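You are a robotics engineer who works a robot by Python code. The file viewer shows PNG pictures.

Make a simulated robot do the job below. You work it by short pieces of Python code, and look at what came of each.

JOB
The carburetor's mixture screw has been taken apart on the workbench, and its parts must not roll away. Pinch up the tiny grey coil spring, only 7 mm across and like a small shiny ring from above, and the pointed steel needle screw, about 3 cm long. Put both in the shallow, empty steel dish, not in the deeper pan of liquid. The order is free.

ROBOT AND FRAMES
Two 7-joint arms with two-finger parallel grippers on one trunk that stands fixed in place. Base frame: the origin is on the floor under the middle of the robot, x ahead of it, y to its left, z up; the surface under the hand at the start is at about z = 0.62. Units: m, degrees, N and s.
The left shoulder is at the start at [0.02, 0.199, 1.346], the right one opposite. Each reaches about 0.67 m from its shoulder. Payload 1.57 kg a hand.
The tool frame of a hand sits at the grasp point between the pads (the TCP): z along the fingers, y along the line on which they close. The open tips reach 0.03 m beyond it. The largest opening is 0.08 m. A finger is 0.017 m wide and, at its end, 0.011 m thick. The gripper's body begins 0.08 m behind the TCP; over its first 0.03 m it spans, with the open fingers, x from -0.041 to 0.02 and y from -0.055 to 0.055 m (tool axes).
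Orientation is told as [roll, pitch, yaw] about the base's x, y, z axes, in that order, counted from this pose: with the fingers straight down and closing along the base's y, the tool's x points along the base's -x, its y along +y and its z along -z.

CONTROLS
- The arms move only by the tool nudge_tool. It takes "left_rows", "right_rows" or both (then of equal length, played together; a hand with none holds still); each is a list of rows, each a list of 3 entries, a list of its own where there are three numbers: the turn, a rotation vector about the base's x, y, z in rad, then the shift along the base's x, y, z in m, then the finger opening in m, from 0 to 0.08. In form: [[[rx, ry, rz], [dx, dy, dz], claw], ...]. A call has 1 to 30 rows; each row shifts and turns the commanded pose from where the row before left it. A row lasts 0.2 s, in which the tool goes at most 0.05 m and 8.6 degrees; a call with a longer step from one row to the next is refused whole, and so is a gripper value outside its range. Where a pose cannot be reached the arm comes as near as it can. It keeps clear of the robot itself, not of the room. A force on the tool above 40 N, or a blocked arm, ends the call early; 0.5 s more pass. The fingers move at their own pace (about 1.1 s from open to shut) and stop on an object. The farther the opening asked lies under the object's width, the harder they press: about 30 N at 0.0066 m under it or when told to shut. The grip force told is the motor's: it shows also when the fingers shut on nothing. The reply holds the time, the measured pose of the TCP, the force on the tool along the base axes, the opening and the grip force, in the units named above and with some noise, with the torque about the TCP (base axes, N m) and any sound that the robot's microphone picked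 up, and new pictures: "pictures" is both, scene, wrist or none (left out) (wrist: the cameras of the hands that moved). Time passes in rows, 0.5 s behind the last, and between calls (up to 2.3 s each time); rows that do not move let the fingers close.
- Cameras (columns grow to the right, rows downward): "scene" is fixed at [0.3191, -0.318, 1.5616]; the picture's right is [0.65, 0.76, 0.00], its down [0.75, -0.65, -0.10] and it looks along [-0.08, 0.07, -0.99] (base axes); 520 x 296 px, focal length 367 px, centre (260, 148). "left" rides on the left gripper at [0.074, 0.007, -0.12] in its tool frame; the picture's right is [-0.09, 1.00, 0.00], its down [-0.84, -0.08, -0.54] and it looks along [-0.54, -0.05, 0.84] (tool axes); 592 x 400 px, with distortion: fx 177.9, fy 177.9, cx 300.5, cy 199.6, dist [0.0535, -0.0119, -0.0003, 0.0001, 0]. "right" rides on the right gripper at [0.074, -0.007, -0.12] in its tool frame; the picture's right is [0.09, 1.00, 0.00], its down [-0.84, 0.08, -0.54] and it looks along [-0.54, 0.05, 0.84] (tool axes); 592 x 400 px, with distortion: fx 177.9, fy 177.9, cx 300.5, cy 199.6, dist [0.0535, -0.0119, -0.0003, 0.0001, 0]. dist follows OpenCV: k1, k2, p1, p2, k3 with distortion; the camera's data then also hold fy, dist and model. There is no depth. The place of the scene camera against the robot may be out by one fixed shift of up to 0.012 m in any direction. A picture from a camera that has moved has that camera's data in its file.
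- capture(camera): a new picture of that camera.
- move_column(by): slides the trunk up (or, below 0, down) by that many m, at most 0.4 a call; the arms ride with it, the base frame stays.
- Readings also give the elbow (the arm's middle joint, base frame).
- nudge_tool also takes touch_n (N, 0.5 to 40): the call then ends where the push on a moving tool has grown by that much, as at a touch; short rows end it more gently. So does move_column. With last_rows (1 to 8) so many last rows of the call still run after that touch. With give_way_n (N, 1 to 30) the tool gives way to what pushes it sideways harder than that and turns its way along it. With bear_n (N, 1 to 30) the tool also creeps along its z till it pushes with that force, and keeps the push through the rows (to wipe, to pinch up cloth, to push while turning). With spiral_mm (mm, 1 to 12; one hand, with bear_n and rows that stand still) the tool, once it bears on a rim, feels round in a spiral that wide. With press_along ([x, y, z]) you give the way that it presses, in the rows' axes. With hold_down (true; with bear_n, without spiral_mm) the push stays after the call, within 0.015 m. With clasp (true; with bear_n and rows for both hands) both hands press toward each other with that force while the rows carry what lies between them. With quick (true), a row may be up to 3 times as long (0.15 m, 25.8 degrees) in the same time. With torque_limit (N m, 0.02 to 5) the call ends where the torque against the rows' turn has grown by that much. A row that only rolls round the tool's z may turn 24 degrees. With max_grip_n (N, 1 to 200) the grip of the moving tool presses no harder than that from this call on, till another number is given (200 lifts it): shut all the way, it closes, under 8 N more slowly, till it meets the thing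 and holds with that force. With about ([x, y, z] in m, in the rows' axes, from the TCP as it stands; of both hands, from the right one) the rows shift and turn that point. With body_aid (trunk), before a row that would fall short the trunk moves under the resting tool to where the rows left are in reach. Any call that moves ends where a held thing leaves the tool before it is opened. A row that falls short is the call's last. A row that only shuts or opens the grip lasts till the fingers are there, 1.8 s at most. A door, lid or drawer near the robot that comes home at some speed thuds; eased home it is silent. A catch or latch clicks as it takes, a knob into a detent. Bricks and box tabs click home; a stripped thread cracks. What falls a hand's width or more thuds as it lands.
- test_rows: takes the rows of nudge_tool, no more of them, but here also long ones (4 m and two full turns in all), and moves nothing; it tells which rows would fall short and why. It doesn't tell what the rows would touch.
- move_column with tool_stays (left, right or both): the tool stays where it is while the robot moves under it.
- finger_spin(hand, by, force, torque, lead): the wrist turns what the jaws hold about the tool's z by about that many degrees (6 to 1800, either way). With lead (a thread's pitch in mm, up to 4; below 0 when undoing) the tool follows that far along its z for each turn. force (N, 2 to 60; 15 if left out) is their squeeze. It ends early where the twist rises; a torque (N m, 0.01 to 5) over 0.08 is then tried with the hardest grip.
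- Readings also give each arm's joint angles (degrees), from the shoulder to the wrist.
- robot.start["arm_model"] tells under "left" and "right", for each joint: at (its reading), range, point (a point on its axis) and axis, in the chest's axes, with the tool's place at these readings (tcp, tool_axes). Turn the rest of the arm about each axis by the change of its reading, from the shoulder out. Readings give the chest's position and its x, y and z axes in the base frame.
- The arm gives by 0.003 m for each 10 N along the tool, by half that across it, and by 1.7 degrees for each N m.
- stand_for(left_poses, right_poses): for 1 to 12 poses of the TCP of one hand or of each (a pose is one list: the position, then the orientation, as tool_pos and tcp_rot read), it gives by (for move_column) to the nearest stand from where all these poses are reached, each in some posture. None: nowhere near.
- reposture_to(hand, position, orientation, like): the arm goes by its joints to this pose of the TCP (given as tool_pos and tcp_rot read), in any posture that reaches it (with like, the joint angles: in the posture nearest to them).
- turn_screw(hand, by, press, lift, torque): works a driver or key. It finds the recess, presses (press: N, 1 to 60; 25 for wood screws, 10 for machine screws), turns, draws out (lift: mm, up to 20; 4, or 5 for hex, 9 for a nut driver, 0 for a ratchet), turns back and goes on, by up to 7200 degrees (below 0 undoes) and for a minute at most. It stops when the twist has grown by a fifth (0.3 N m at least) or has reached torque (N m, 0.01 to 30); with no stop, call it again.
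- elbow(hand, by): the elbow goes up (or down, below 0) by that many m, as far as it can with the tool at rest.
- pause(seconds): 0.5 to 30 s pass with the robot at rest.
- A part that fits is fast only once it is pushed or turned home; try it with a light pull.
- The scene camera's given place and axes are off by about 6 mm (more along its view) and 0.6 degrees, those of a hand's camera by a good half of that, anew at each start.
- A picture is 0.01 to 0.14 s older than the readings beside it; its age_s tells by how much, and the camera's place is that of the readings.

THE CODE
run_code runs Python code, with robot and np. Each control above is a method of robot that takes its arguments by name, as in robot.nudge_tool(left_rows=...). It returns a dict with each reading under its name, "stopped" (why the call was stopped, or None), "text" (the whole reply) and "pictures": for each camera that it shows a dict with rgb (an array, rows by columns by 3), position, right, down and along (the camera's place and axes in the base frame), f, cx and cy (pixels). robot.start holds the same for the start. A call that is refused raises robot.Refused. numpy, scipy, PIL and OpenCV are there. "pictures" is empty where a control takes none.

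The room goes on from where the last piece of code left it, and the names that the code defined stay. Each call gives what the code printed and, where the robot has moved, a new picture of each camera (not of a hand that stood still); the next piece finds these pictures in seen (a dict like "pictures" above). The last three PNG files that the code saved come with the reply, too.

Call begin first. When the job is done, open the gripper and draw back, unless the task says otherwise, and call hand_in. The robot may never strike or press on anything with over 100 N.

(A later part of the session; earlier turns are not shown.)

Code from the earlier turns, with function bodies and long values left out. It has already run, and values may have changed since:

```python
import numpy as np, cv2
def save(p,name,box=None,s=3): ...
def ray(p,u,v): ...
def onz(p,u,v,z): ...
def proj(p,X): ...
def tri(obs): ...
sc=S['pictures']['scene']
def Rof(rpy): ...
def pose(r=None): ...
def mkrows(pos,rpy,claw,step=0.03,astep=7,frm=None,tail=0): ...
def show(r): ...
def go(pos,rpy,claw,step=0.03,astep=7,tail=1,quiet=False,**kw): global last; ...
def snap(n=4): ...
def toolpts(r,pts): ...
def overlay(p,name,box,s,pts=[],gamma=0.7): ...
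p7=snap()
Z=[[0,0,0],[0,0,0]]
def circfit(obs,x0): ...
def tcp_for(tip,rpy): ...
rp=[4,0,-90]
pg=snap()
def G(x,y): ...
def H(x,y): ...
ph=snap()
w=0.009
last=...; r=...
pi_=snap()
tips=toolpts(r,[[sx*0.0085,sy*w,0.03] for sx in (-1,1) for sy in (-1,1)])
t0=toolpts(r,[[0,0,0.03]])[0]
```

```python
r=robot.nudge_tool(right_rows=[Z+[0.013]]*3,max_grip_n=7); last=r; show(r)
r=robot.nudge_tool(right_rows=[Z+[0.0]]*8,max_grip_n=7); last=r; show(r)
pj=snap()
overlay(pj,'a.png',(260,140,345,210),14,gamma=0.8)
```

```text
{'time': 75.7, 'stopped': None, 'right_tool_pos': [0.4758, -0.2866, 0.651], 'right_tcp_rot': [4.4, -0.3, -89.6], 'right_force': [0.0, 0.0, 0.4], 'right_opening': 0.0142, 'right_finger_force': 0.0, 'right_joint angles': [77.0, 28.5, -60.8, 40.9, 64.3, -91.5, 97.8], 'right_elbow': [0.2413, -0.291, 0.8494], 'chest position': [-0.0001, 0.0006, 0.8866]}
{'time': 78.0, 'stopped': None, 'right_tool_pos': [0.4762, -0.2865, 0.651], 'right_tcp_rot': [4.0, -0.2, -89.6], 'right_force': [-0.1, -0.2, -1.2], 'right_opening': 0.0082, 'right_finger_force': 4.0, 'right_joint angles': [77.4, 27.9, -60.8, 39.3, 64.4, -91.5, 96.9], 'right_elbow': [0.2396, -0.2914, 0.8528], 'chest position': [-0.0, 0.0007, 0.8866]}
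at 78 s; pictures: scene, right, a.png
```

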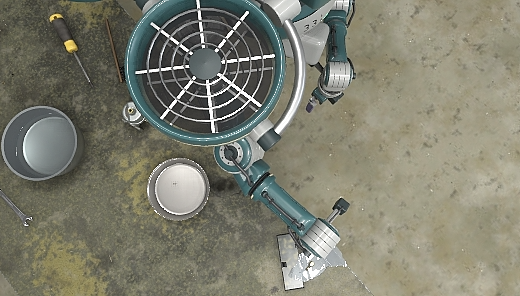

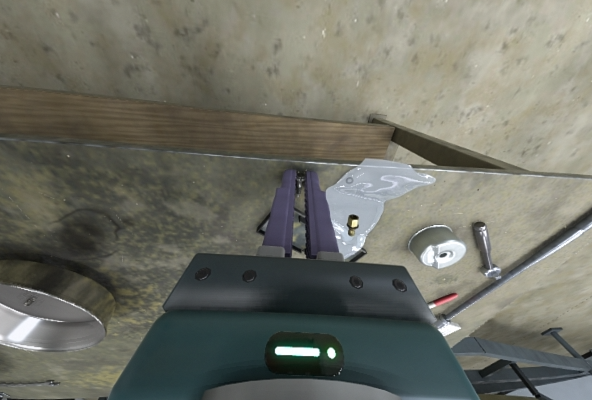

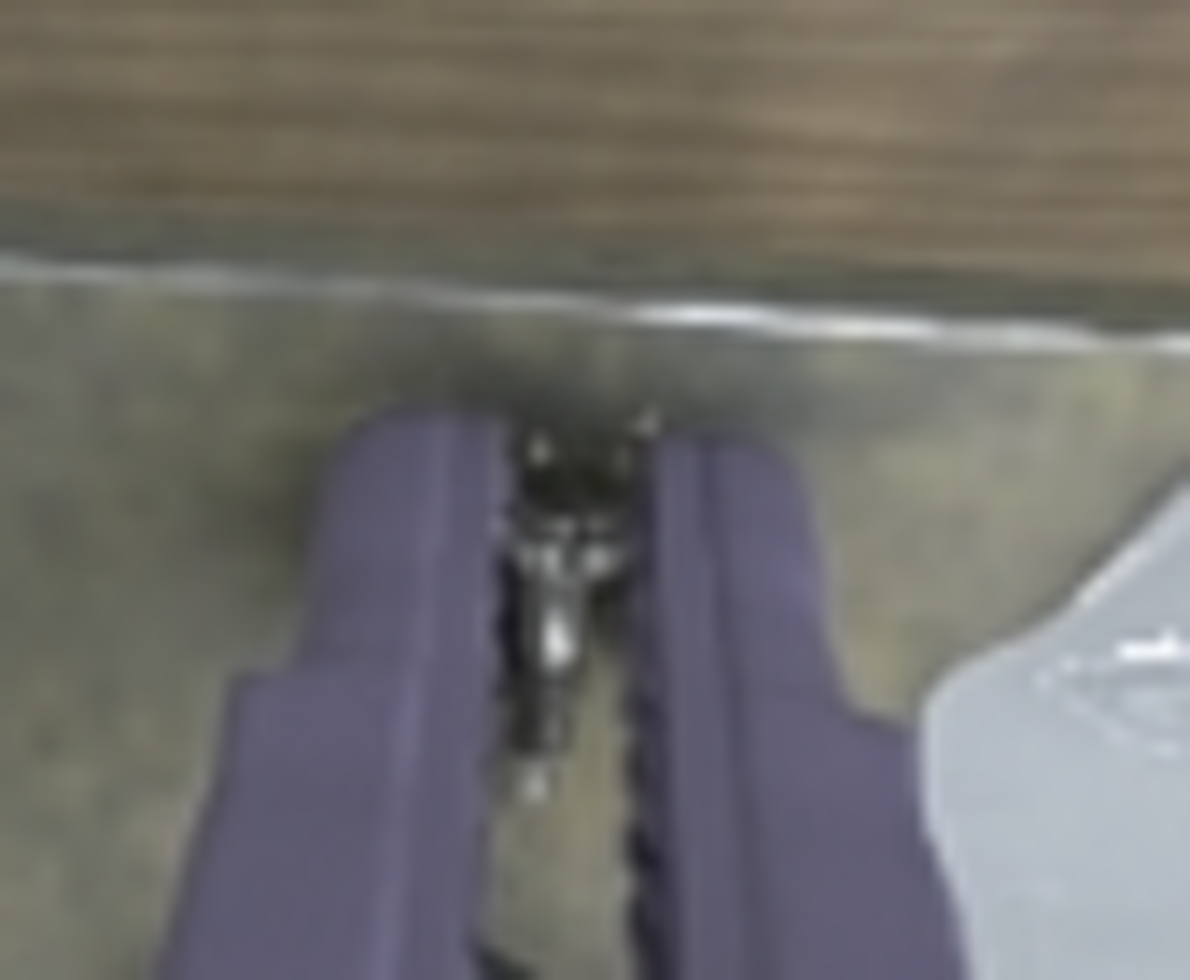

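```python
r=robot.nudge_tool(right_rows=[Z+[0.0]]*5,max_grip_n=9); last=r; show(r)
r=robot.nudge_tool(right_rows=[[[0,0,0],[0,-0.0002,0.002],0.0]]*6+[Z+[0.0]]*3); last=r; show(r)
pk=snap()
overlay(pk,'a.png',(260,140,345,210),14,gamma=0.8)
```

```text
{'time': 79.1, 'stopped': None, 'right_tool_pos': [0.4762, -0.2865, 0.651], 'right_tcp_rot': [4.0, -0.2, -89.6], 'right_force': [0.3, -0.3, 0.0], 'right_opening': 0.0079, 'right_finger_force': 21.0, 'right_joint angles': [77.4, 27.9, -60.8, 39.3, 64.4, -91.5, 96.9], 'right_elbow': [0.2408, -0.2914, 0.8483], 'chest position': [-0.0, 0.0007, 0.8866]}
{'time': 81.0, 'stopped': None, 'right_tool_pos': [0.4761, -0.2878, 0.6625], 'right_tcp_rot': [4.0, -0.1, -89.6], 'right_force': [-0.4, 0.1, 0.0], 'right_opening': 0.008, 'right_finger_force': 21.6, 'right_joint angles': [78.8, 27.9, -60.5, 39.3, 64.3, -93.1, 96.8], 'right_elbow': [0.2396, -0.2898, 0.856], 'chest position': [-0.0, 0.0007, 0.8866]}
at 81 s; pictures: scene, right, a.png
```

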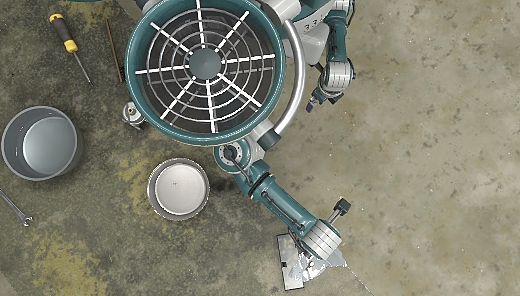

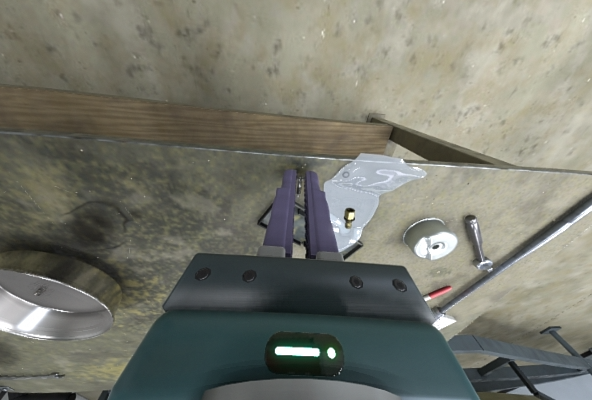

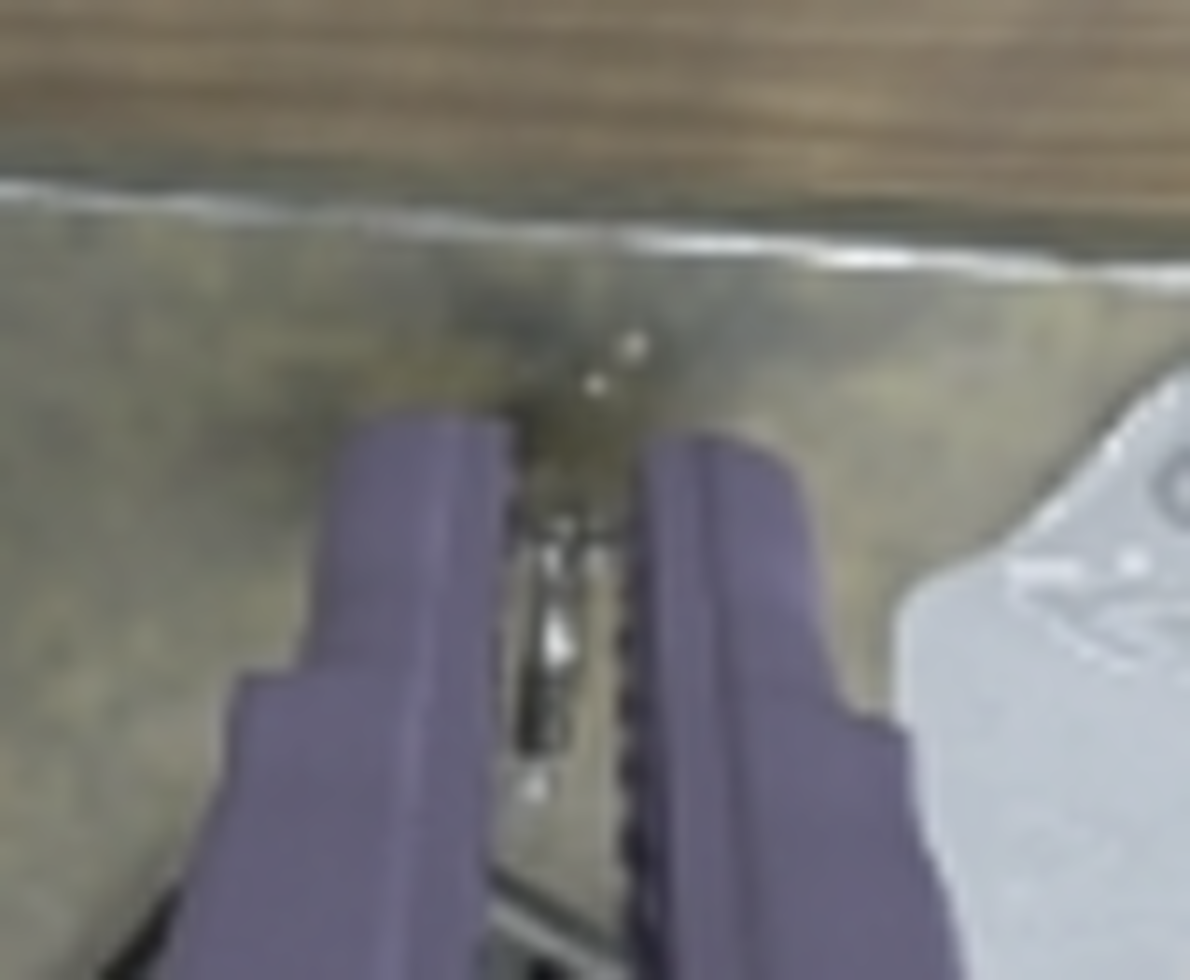

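```python
r=go([0.472,-0.295,0.695],rp,0.0,step=0.006,tail=0)
r=go([0.39,-0.35,0.695],[0,0,-90],0.0,step=0.01,astep=1,tail=1)
r=robot.move_column(by=0.05); last=r; show(r)
r=robot.move_column(by=0.08,tool_stays='right'); last=r; show(r)
pl=snap(); overlay(pl,'a.png',(260,140,345,210),10,gamma=0.8)
```

```text
{'time': 82.6, 'stopped': None, 'right_tool_pos': [0.4724, -0.2944, 0.6954], 'right_tcp_rot': [4.1, 0.0, -90.1], 'right_force': [-0.6, -0.1, -0.6], 'right_opening': 0.008, 'right_finger_force': 21.5, 'right_joint angles': [82.1, 29.9, -59.4, 41.8, 64.5, -98.0, 97.4], 'right_elbow': [0.2386, -0.3001, 0.8678], 'chest position': [0.0001, 0.0007, 0.8866]}
{'time': 85.1, 'stopped': None, 'right_tool_pos': [0.3897, -0.3512, 0.695], 'right_tcp_rot': [-0.1, -0.4, -90.0], 'right_force': [-0.8, 0.3, -0.2], 'right_opening': 0.008, 'right_finger_force': 20.7, 'right_joint angles': [71.2, 53.1, -53.5, 73.2, 72.2, -106.7, 103.8], 'right_elbow': [0.1743, -0.3772, 0.8537], 'chest position': [-0.0, 0.0007, 0.8866]}
{'time': 86.3, 'stopped': None, 'right_tool_pos': [0.3909, -0.3522, 0.7461], 'right_tcp_rot': [-0.1, -0.4, -90.0], 'right_force': [-0.8, 0.6, 0.2], 'right_opening': 0.008, 'right_finger_force': 20.8, 'right_joint angles': [72.2, 53.4, -55.3, 72.9, 73.2, -105.9, 103.9], 'right_elbow': [0.1765, -0.3808, 0.9015], 'chest position': [-0.0009, -0.0003, 0.9377]}
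{'time': 88.2, 'stopped': None, 'right_tool_pos': [0.3909, -0.352, 0.7461], 'right_tcp_rot': [-0.1, -0.4, -90.0], 'right_force': [0.3, -0.8, -0.5], 'right_opening': 0.008, 'right_finger_force': 20.4, 'right_joint angles': [61.7, 52.6, -57.4, 70.9, 70.9, -93.3, 102.9], 'right_elbow': [0.1679, -0.3764, 0.9509], 'chest position': [-0.0007, 0.0002, 1.0163]}
at 88 s; pictures: scene, right, left, a.png
```

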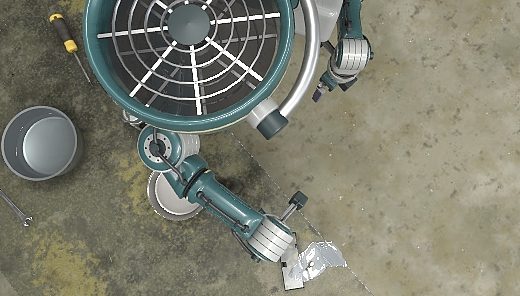

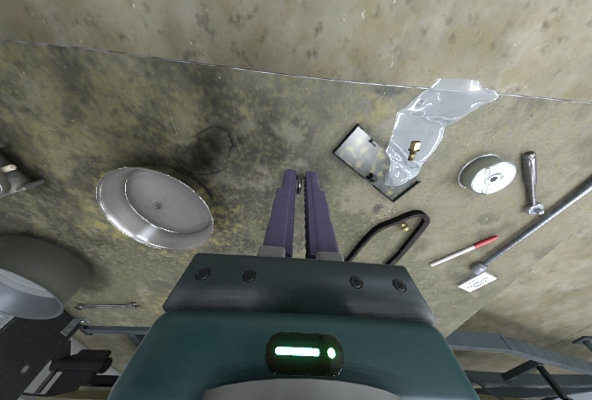

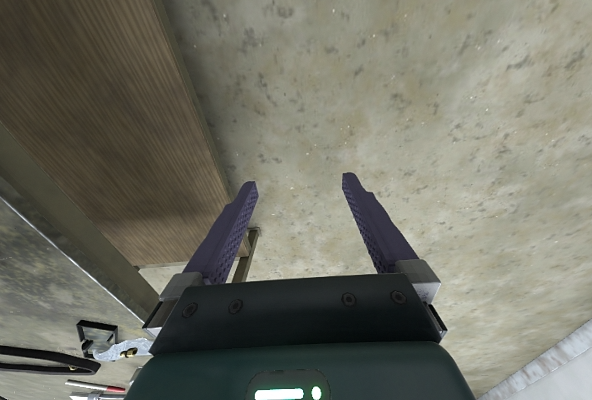

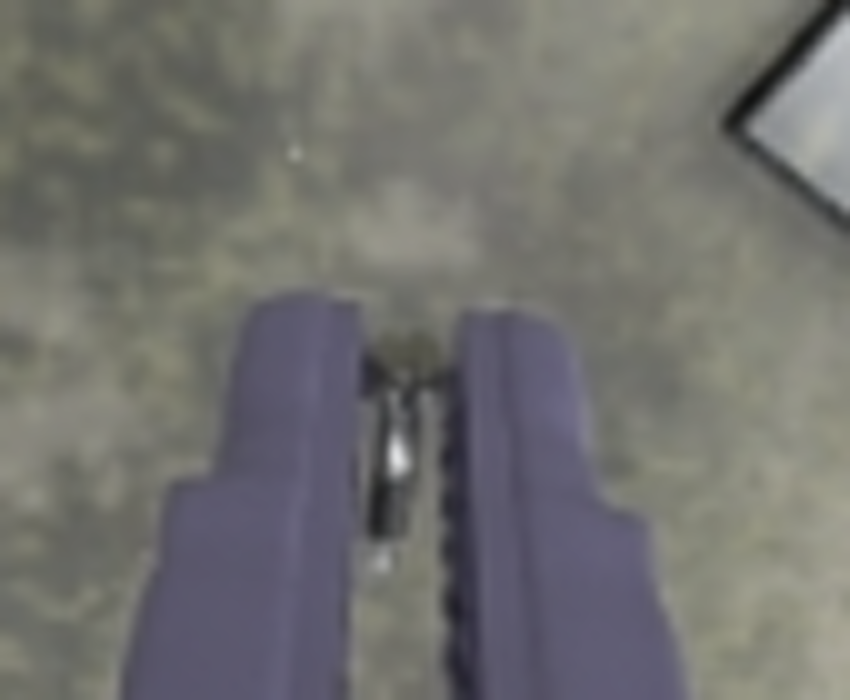

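```python
r=go([0.213,-0.452,0.725],[0,0,-90],0.0,step=0.012,tail=1)
r=go([0.213,-0.452,0.674],[0,0,-90],0.0,step=0.005,tail=2,touch_n=4)
pm=snap(); save(pm,'a.png',(190,85,400,275),6)
```

```text
{'time': 92.2, 'stopped': None, 'right_tool_pos': [0.21, -0.4524, 0.725], 'right_tcp_rot': [0.1, 0.0, -90.1], 'right_force': [0.0, 0.3, -0.3], 'right_opening': 0.008, 'right_finger_force': 21.3, 'right_joint angles': [34.6, 100.9, -63.3, 102.9, 93.2, -60.5, 93.5], 'right_elbow': [0.0177, -0.4368, 1.0408], 'chest position': [-0.0008, 0.0001, 1.0163]}
{'time': 95.0, 'stopped': None, 'right_tool_pos': [0.2153, -0.4536, 0.6741], 'right_tcp_rot': [0.0, 0.1, -90.1], 'right_force': [-0.5, 0.1, 0.6], 'right_opening': 0.008, 'right_finger_force': 21.0, 'right_joint angles': [31.1, 92.9, -66.4, 95.9, 89.0, -54.8, 93.9], 'right_elbow': [0.0337, -0.436, 1.0105], 'chest position': [-0.0007, 0.0002, 1.0163]}
at 95 s; pictures: scene, right, a.png
```

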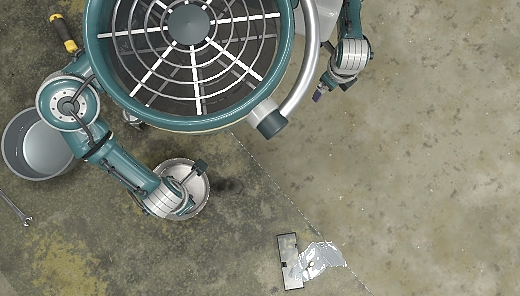

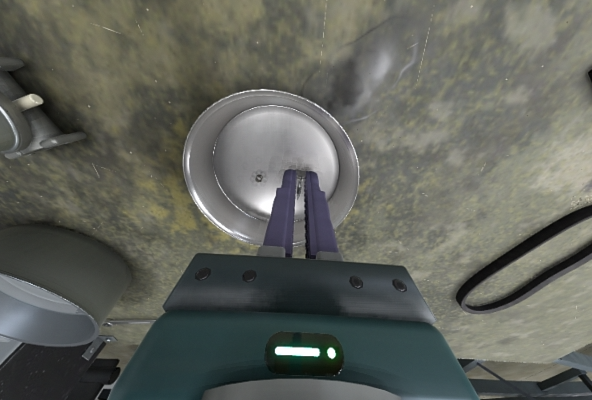

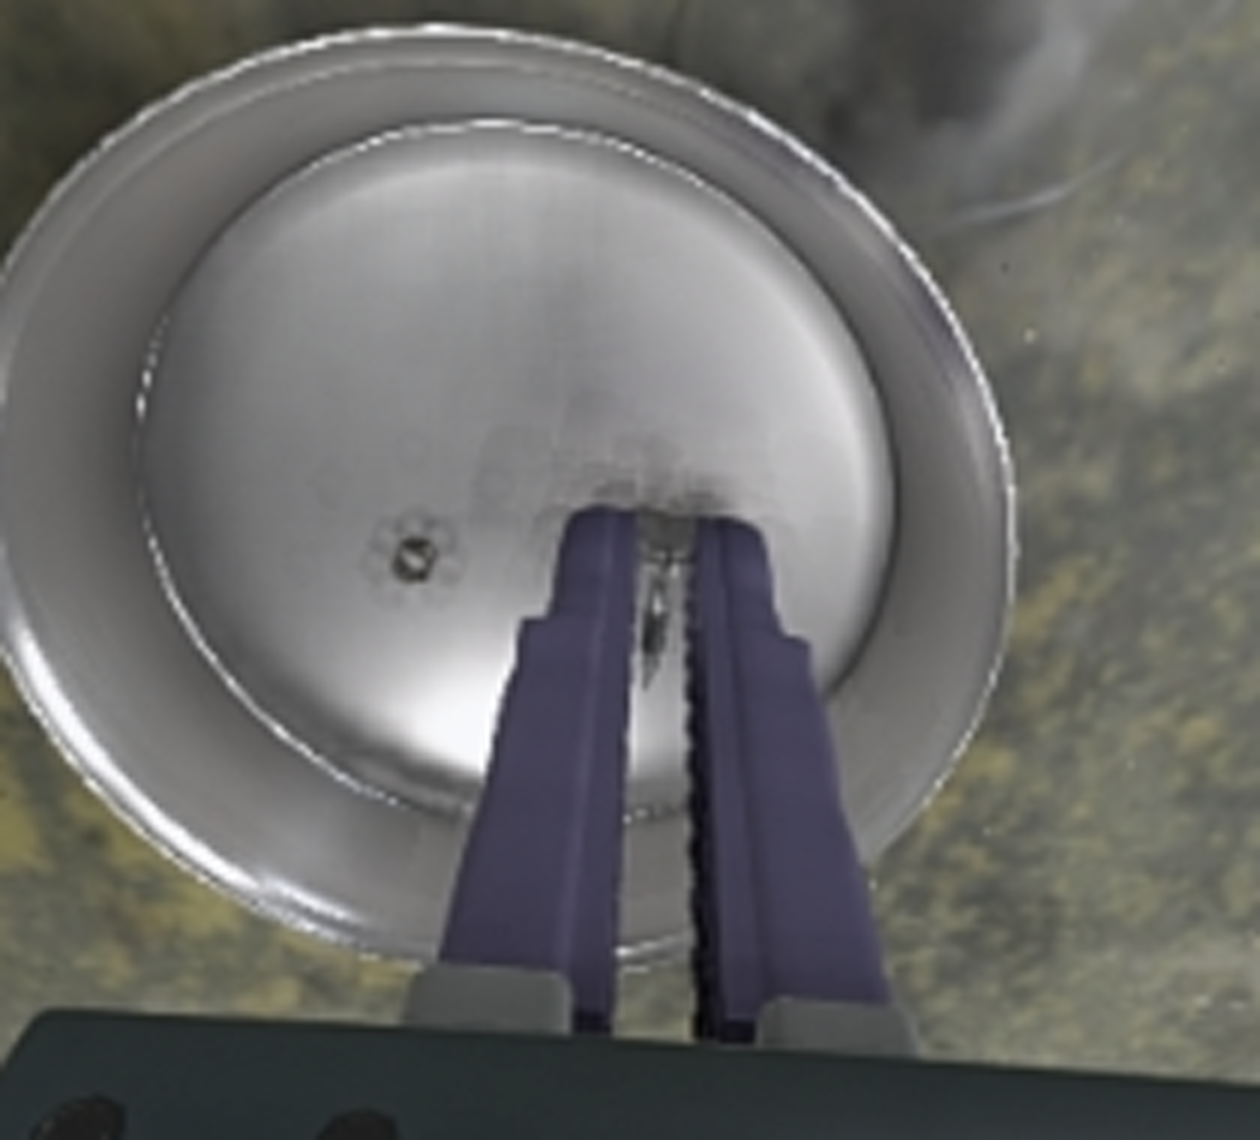

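```python
r=robot.nudge_tool(right_rows=[[[0,0,0],[-0.0001,0,-0.0006],0.0]]*22,touch_n=2); last=r; show(r)
if r['stopped'] and r['right_tool_pos'][2]<0.669:
    r=robot.nudge_tool(right_rows=[Z+[0.012]]*4+[Z+[0.017]]*5); last=r; show(r)
    pn=snap(2); overlay(pn,'a.png',(245,140,345,210),10,gamma=1)
    x,y,z=r['right_tool_pos']
    r=go([x,y,0.71],[0,0,-90],0.017,step=0.005,tail=2)
po=snap(); save(po,'b.png',(190,70,400,260),6)
```

```text
{'time': 98.6, 'stopped': "stopped in row 15 (right hand): the force on the tool changed by as much as was asked; the commanded pose now lies on the row's line, as far along as the tool got", 'right_tool_pos': [0.2139, -0.4517, 0.6655], 'right_tcp_rot': [0.0, 0.0, -90.1], 'right_force': [-0.6, 0.5, 0.1], 'right_opening': 0.008, 'right_finger_force': 20.9, 'right_joint angles': [30.3, 92.2, -67.1, 95.3, 88.4, -53.3, 94.0], 'right_elbow': [0.0356, -0.4394, 1.0073], 'chest position': [-0.0007, 0.0002, 1.0163]}
{'time': 101.4, 'stopped': None, 'right_tool_pos': [0.2139, -0.4517, 0.6655], 'right_tcp_rot': [0.0, 0.0, -90.1], 'right_force': [0.8, -0.4, 0.1], 'right_opening': 0.0169, 'right_finger_force': 0.0, 'right_joint angles': [30.3, 92.2, -67.1, 95.3, 88.4, -53.3, 94.0], 'right_elbow': [0.0356, -0.4394, 1.0073], 'chest position': [-0.0007, 0.0002, 1.0163]}
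{'time': 103.9, 'stopped': None, 'right_tool_pos': [0.2133, -0.4512, 0.7092], 'right_tcp_rot': [0.0, 0.0, -90.1], 'right_force': [0.6, 0.4, -0.5], 'right_opening': 0.0169, 'right_finger_force': 0.1, 'right_joint angles': [32.8, 98.7, -63.6, 101.4, 91.7, -58.8, 94.2], 'right_elbow': [0.0238, -0.4381, 1.0314], 'chest position': [-0.0007, 0.0002, 1.0163]}
at 104 s; pictures: scene, right, a.png, b.png
```

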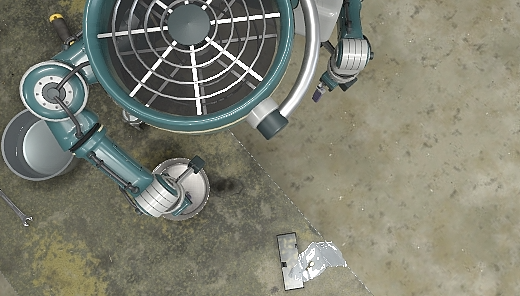

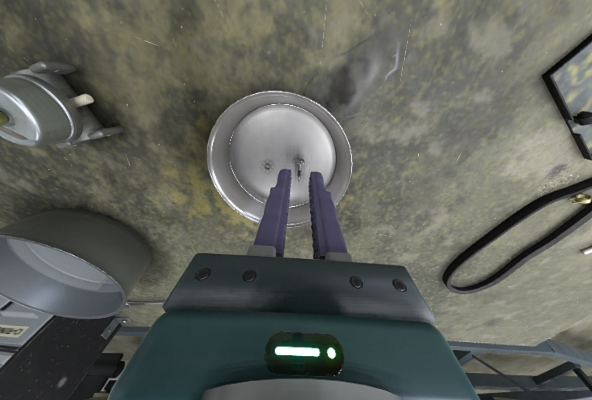

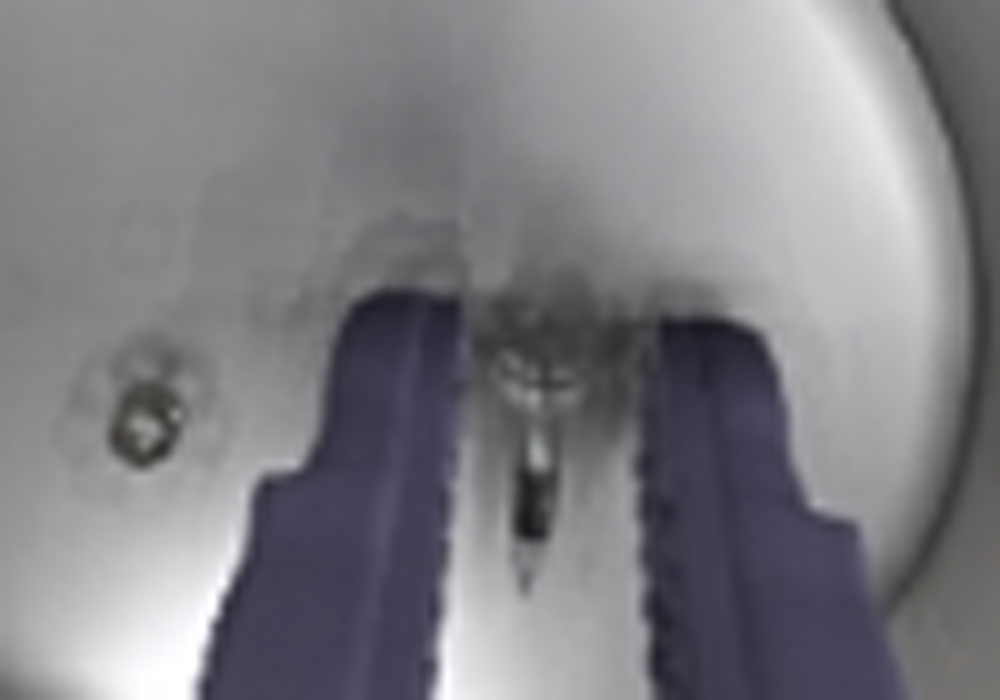

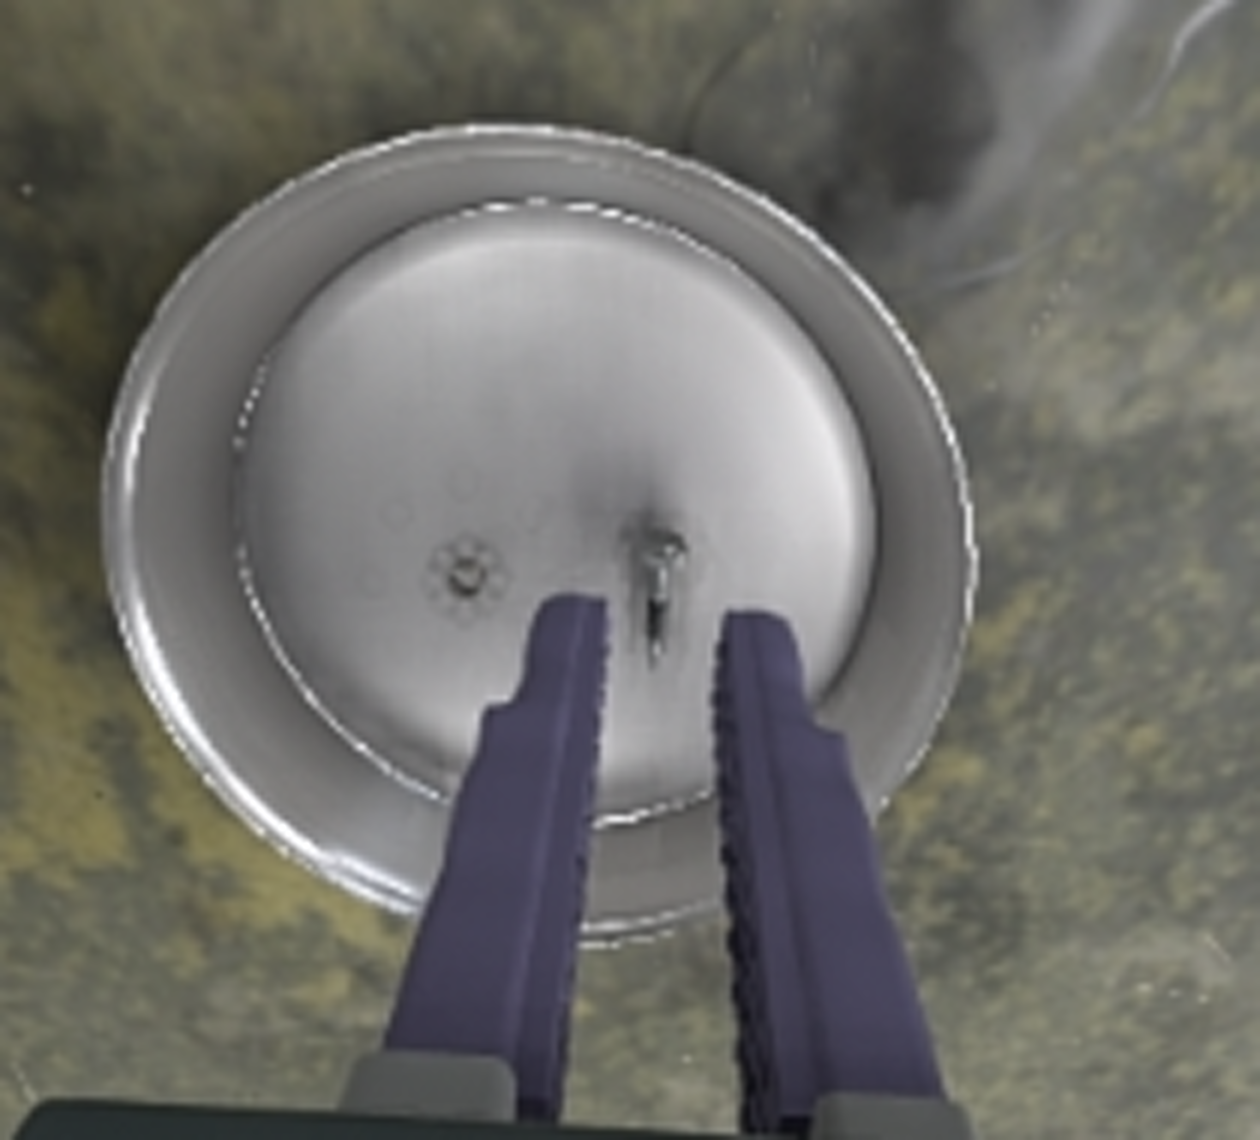

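```python
r=go([0.213,-0.451,0.75],[0,0,-90],0.08,step=0.015,tail=3,max_grip_n=200)
r=robot.pause(seconds=3); last=r
pq=snap(); save(pq,'a.png',(205,70,365,200),7)
r=robot.move_column(by=0.25); last=r; show(r)
r=go([0.22,-0.26,0.98],[0,0,-90],0.08,step=0.025,tail=2)
s2=robot.capture(camera='scene')['pictures']['scene']
save(np.concatenate([sc['rgb'][90:296,0:380],s2['rgb'][90:296,0:380]],0),'b.png',s=3)
```

```text
{'time': 105.2, 'stopped': None, 'right_tool_pos': [0.2145, -0.4506, 0.7498], 'right_tcp_rot': [-0.3, 0.2, -89.7], 'right_force': [-0.1, 0.3, 0.3], 'right_opening': 0.0801, 'right_finger_force': 0.1, 'right_joint angles': [35.4, 103.0, -59.0, 104.3, 95.6, -65.7, 92.9], 'right_elbow': [0.0113, -0.4353, 1.0499], 'chest position': [-0.0007, 0.0002, 1.0163]}
{'time': 111.7, 'stopped': None, 'right_tool_pos': [0.214, -0.4503, 0.9986], 'right_tcp_rot': [-0.3, 0.2, -89.7], 'right_force': [0.2, -0.7, -0.3], 'right_opening': 0.0801, 'right_finger_force': 0.2, 'right_joint angles': [36.5, 103.0, -59.9, 104.4, 95.3, -65.9, 93.0], 'right_elbow': [0.012, -0.4352, 1.2993], 'chest position': [0.0004, -0.0008, 1.2643]}
{'time': 113.8, 'stopped': None, 'right_tool_pos': [0.2206, -0.2596, 0.9822], 'right_tcp_rot': [0.5, -0.1, -89.8], 'right_force': [0.3, 0.6, 0.1], 'right_opening': 0.0801, 'right_finger_force': 0.1, 'right_joint angles': [36.4, 77.5, -53.9, 136.1, 70.5, -85.7, 145.7], 'right_elbow': [0.0752, -0.4252, 1.2136], 'chest position': [0.0004, -0.0008, 1.2643]}
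at 114 s; pictures: scene, right, left, a.png, b.png
```

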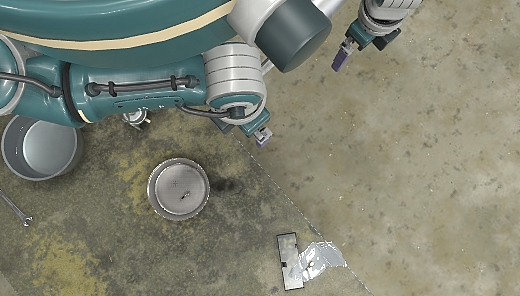

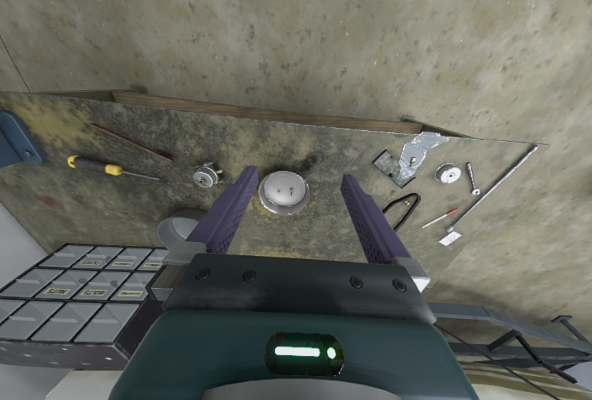

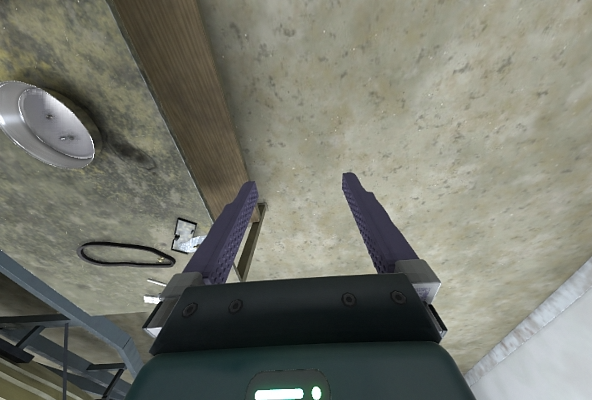

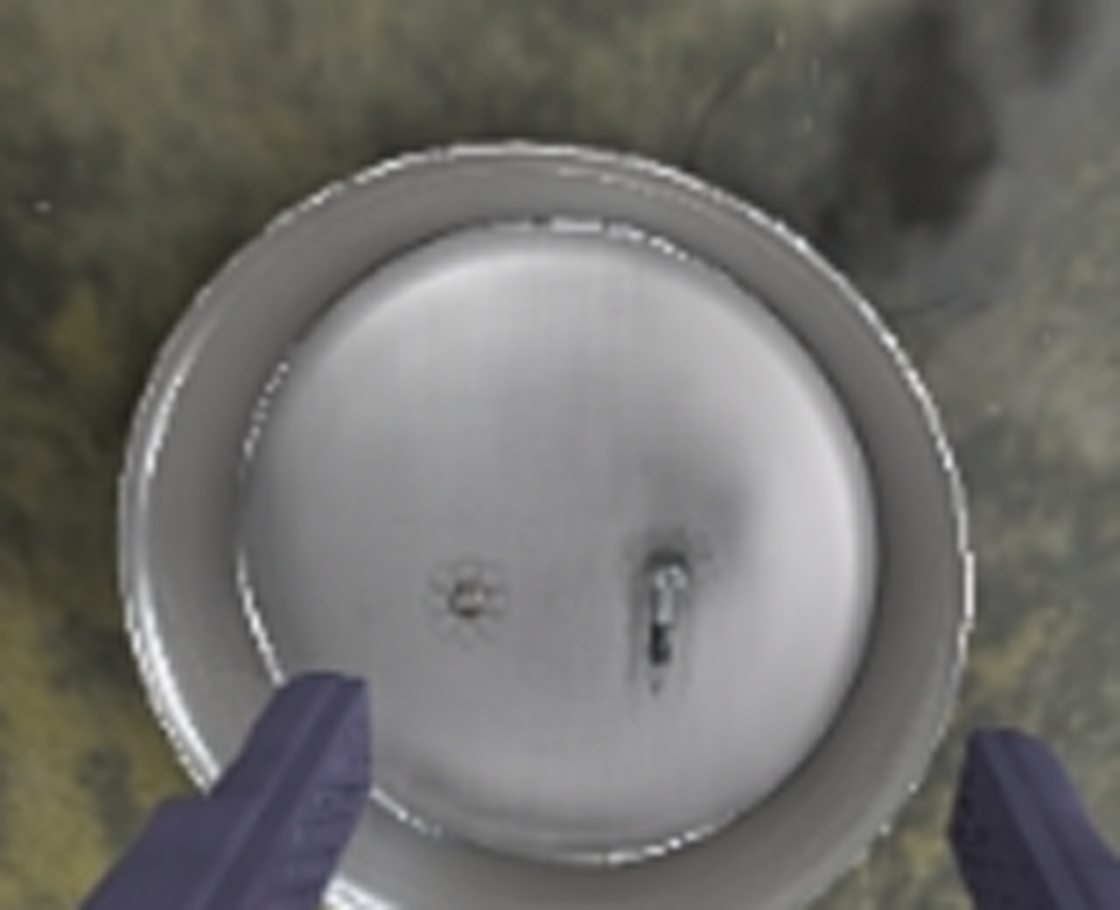

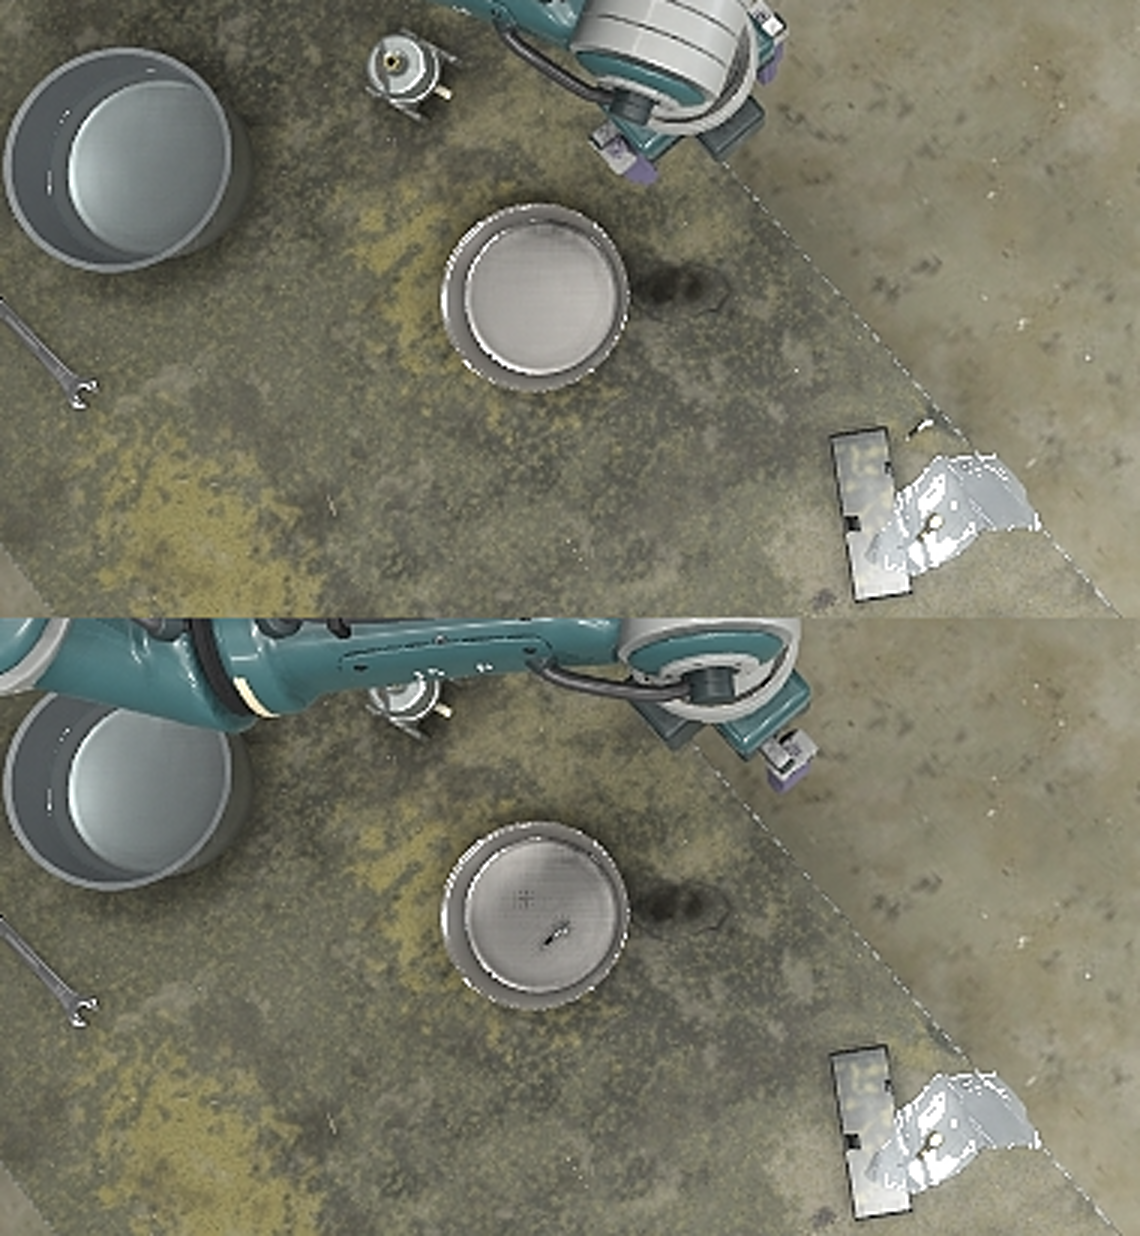

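Request:
hand_in()

```text
Handed in.
```

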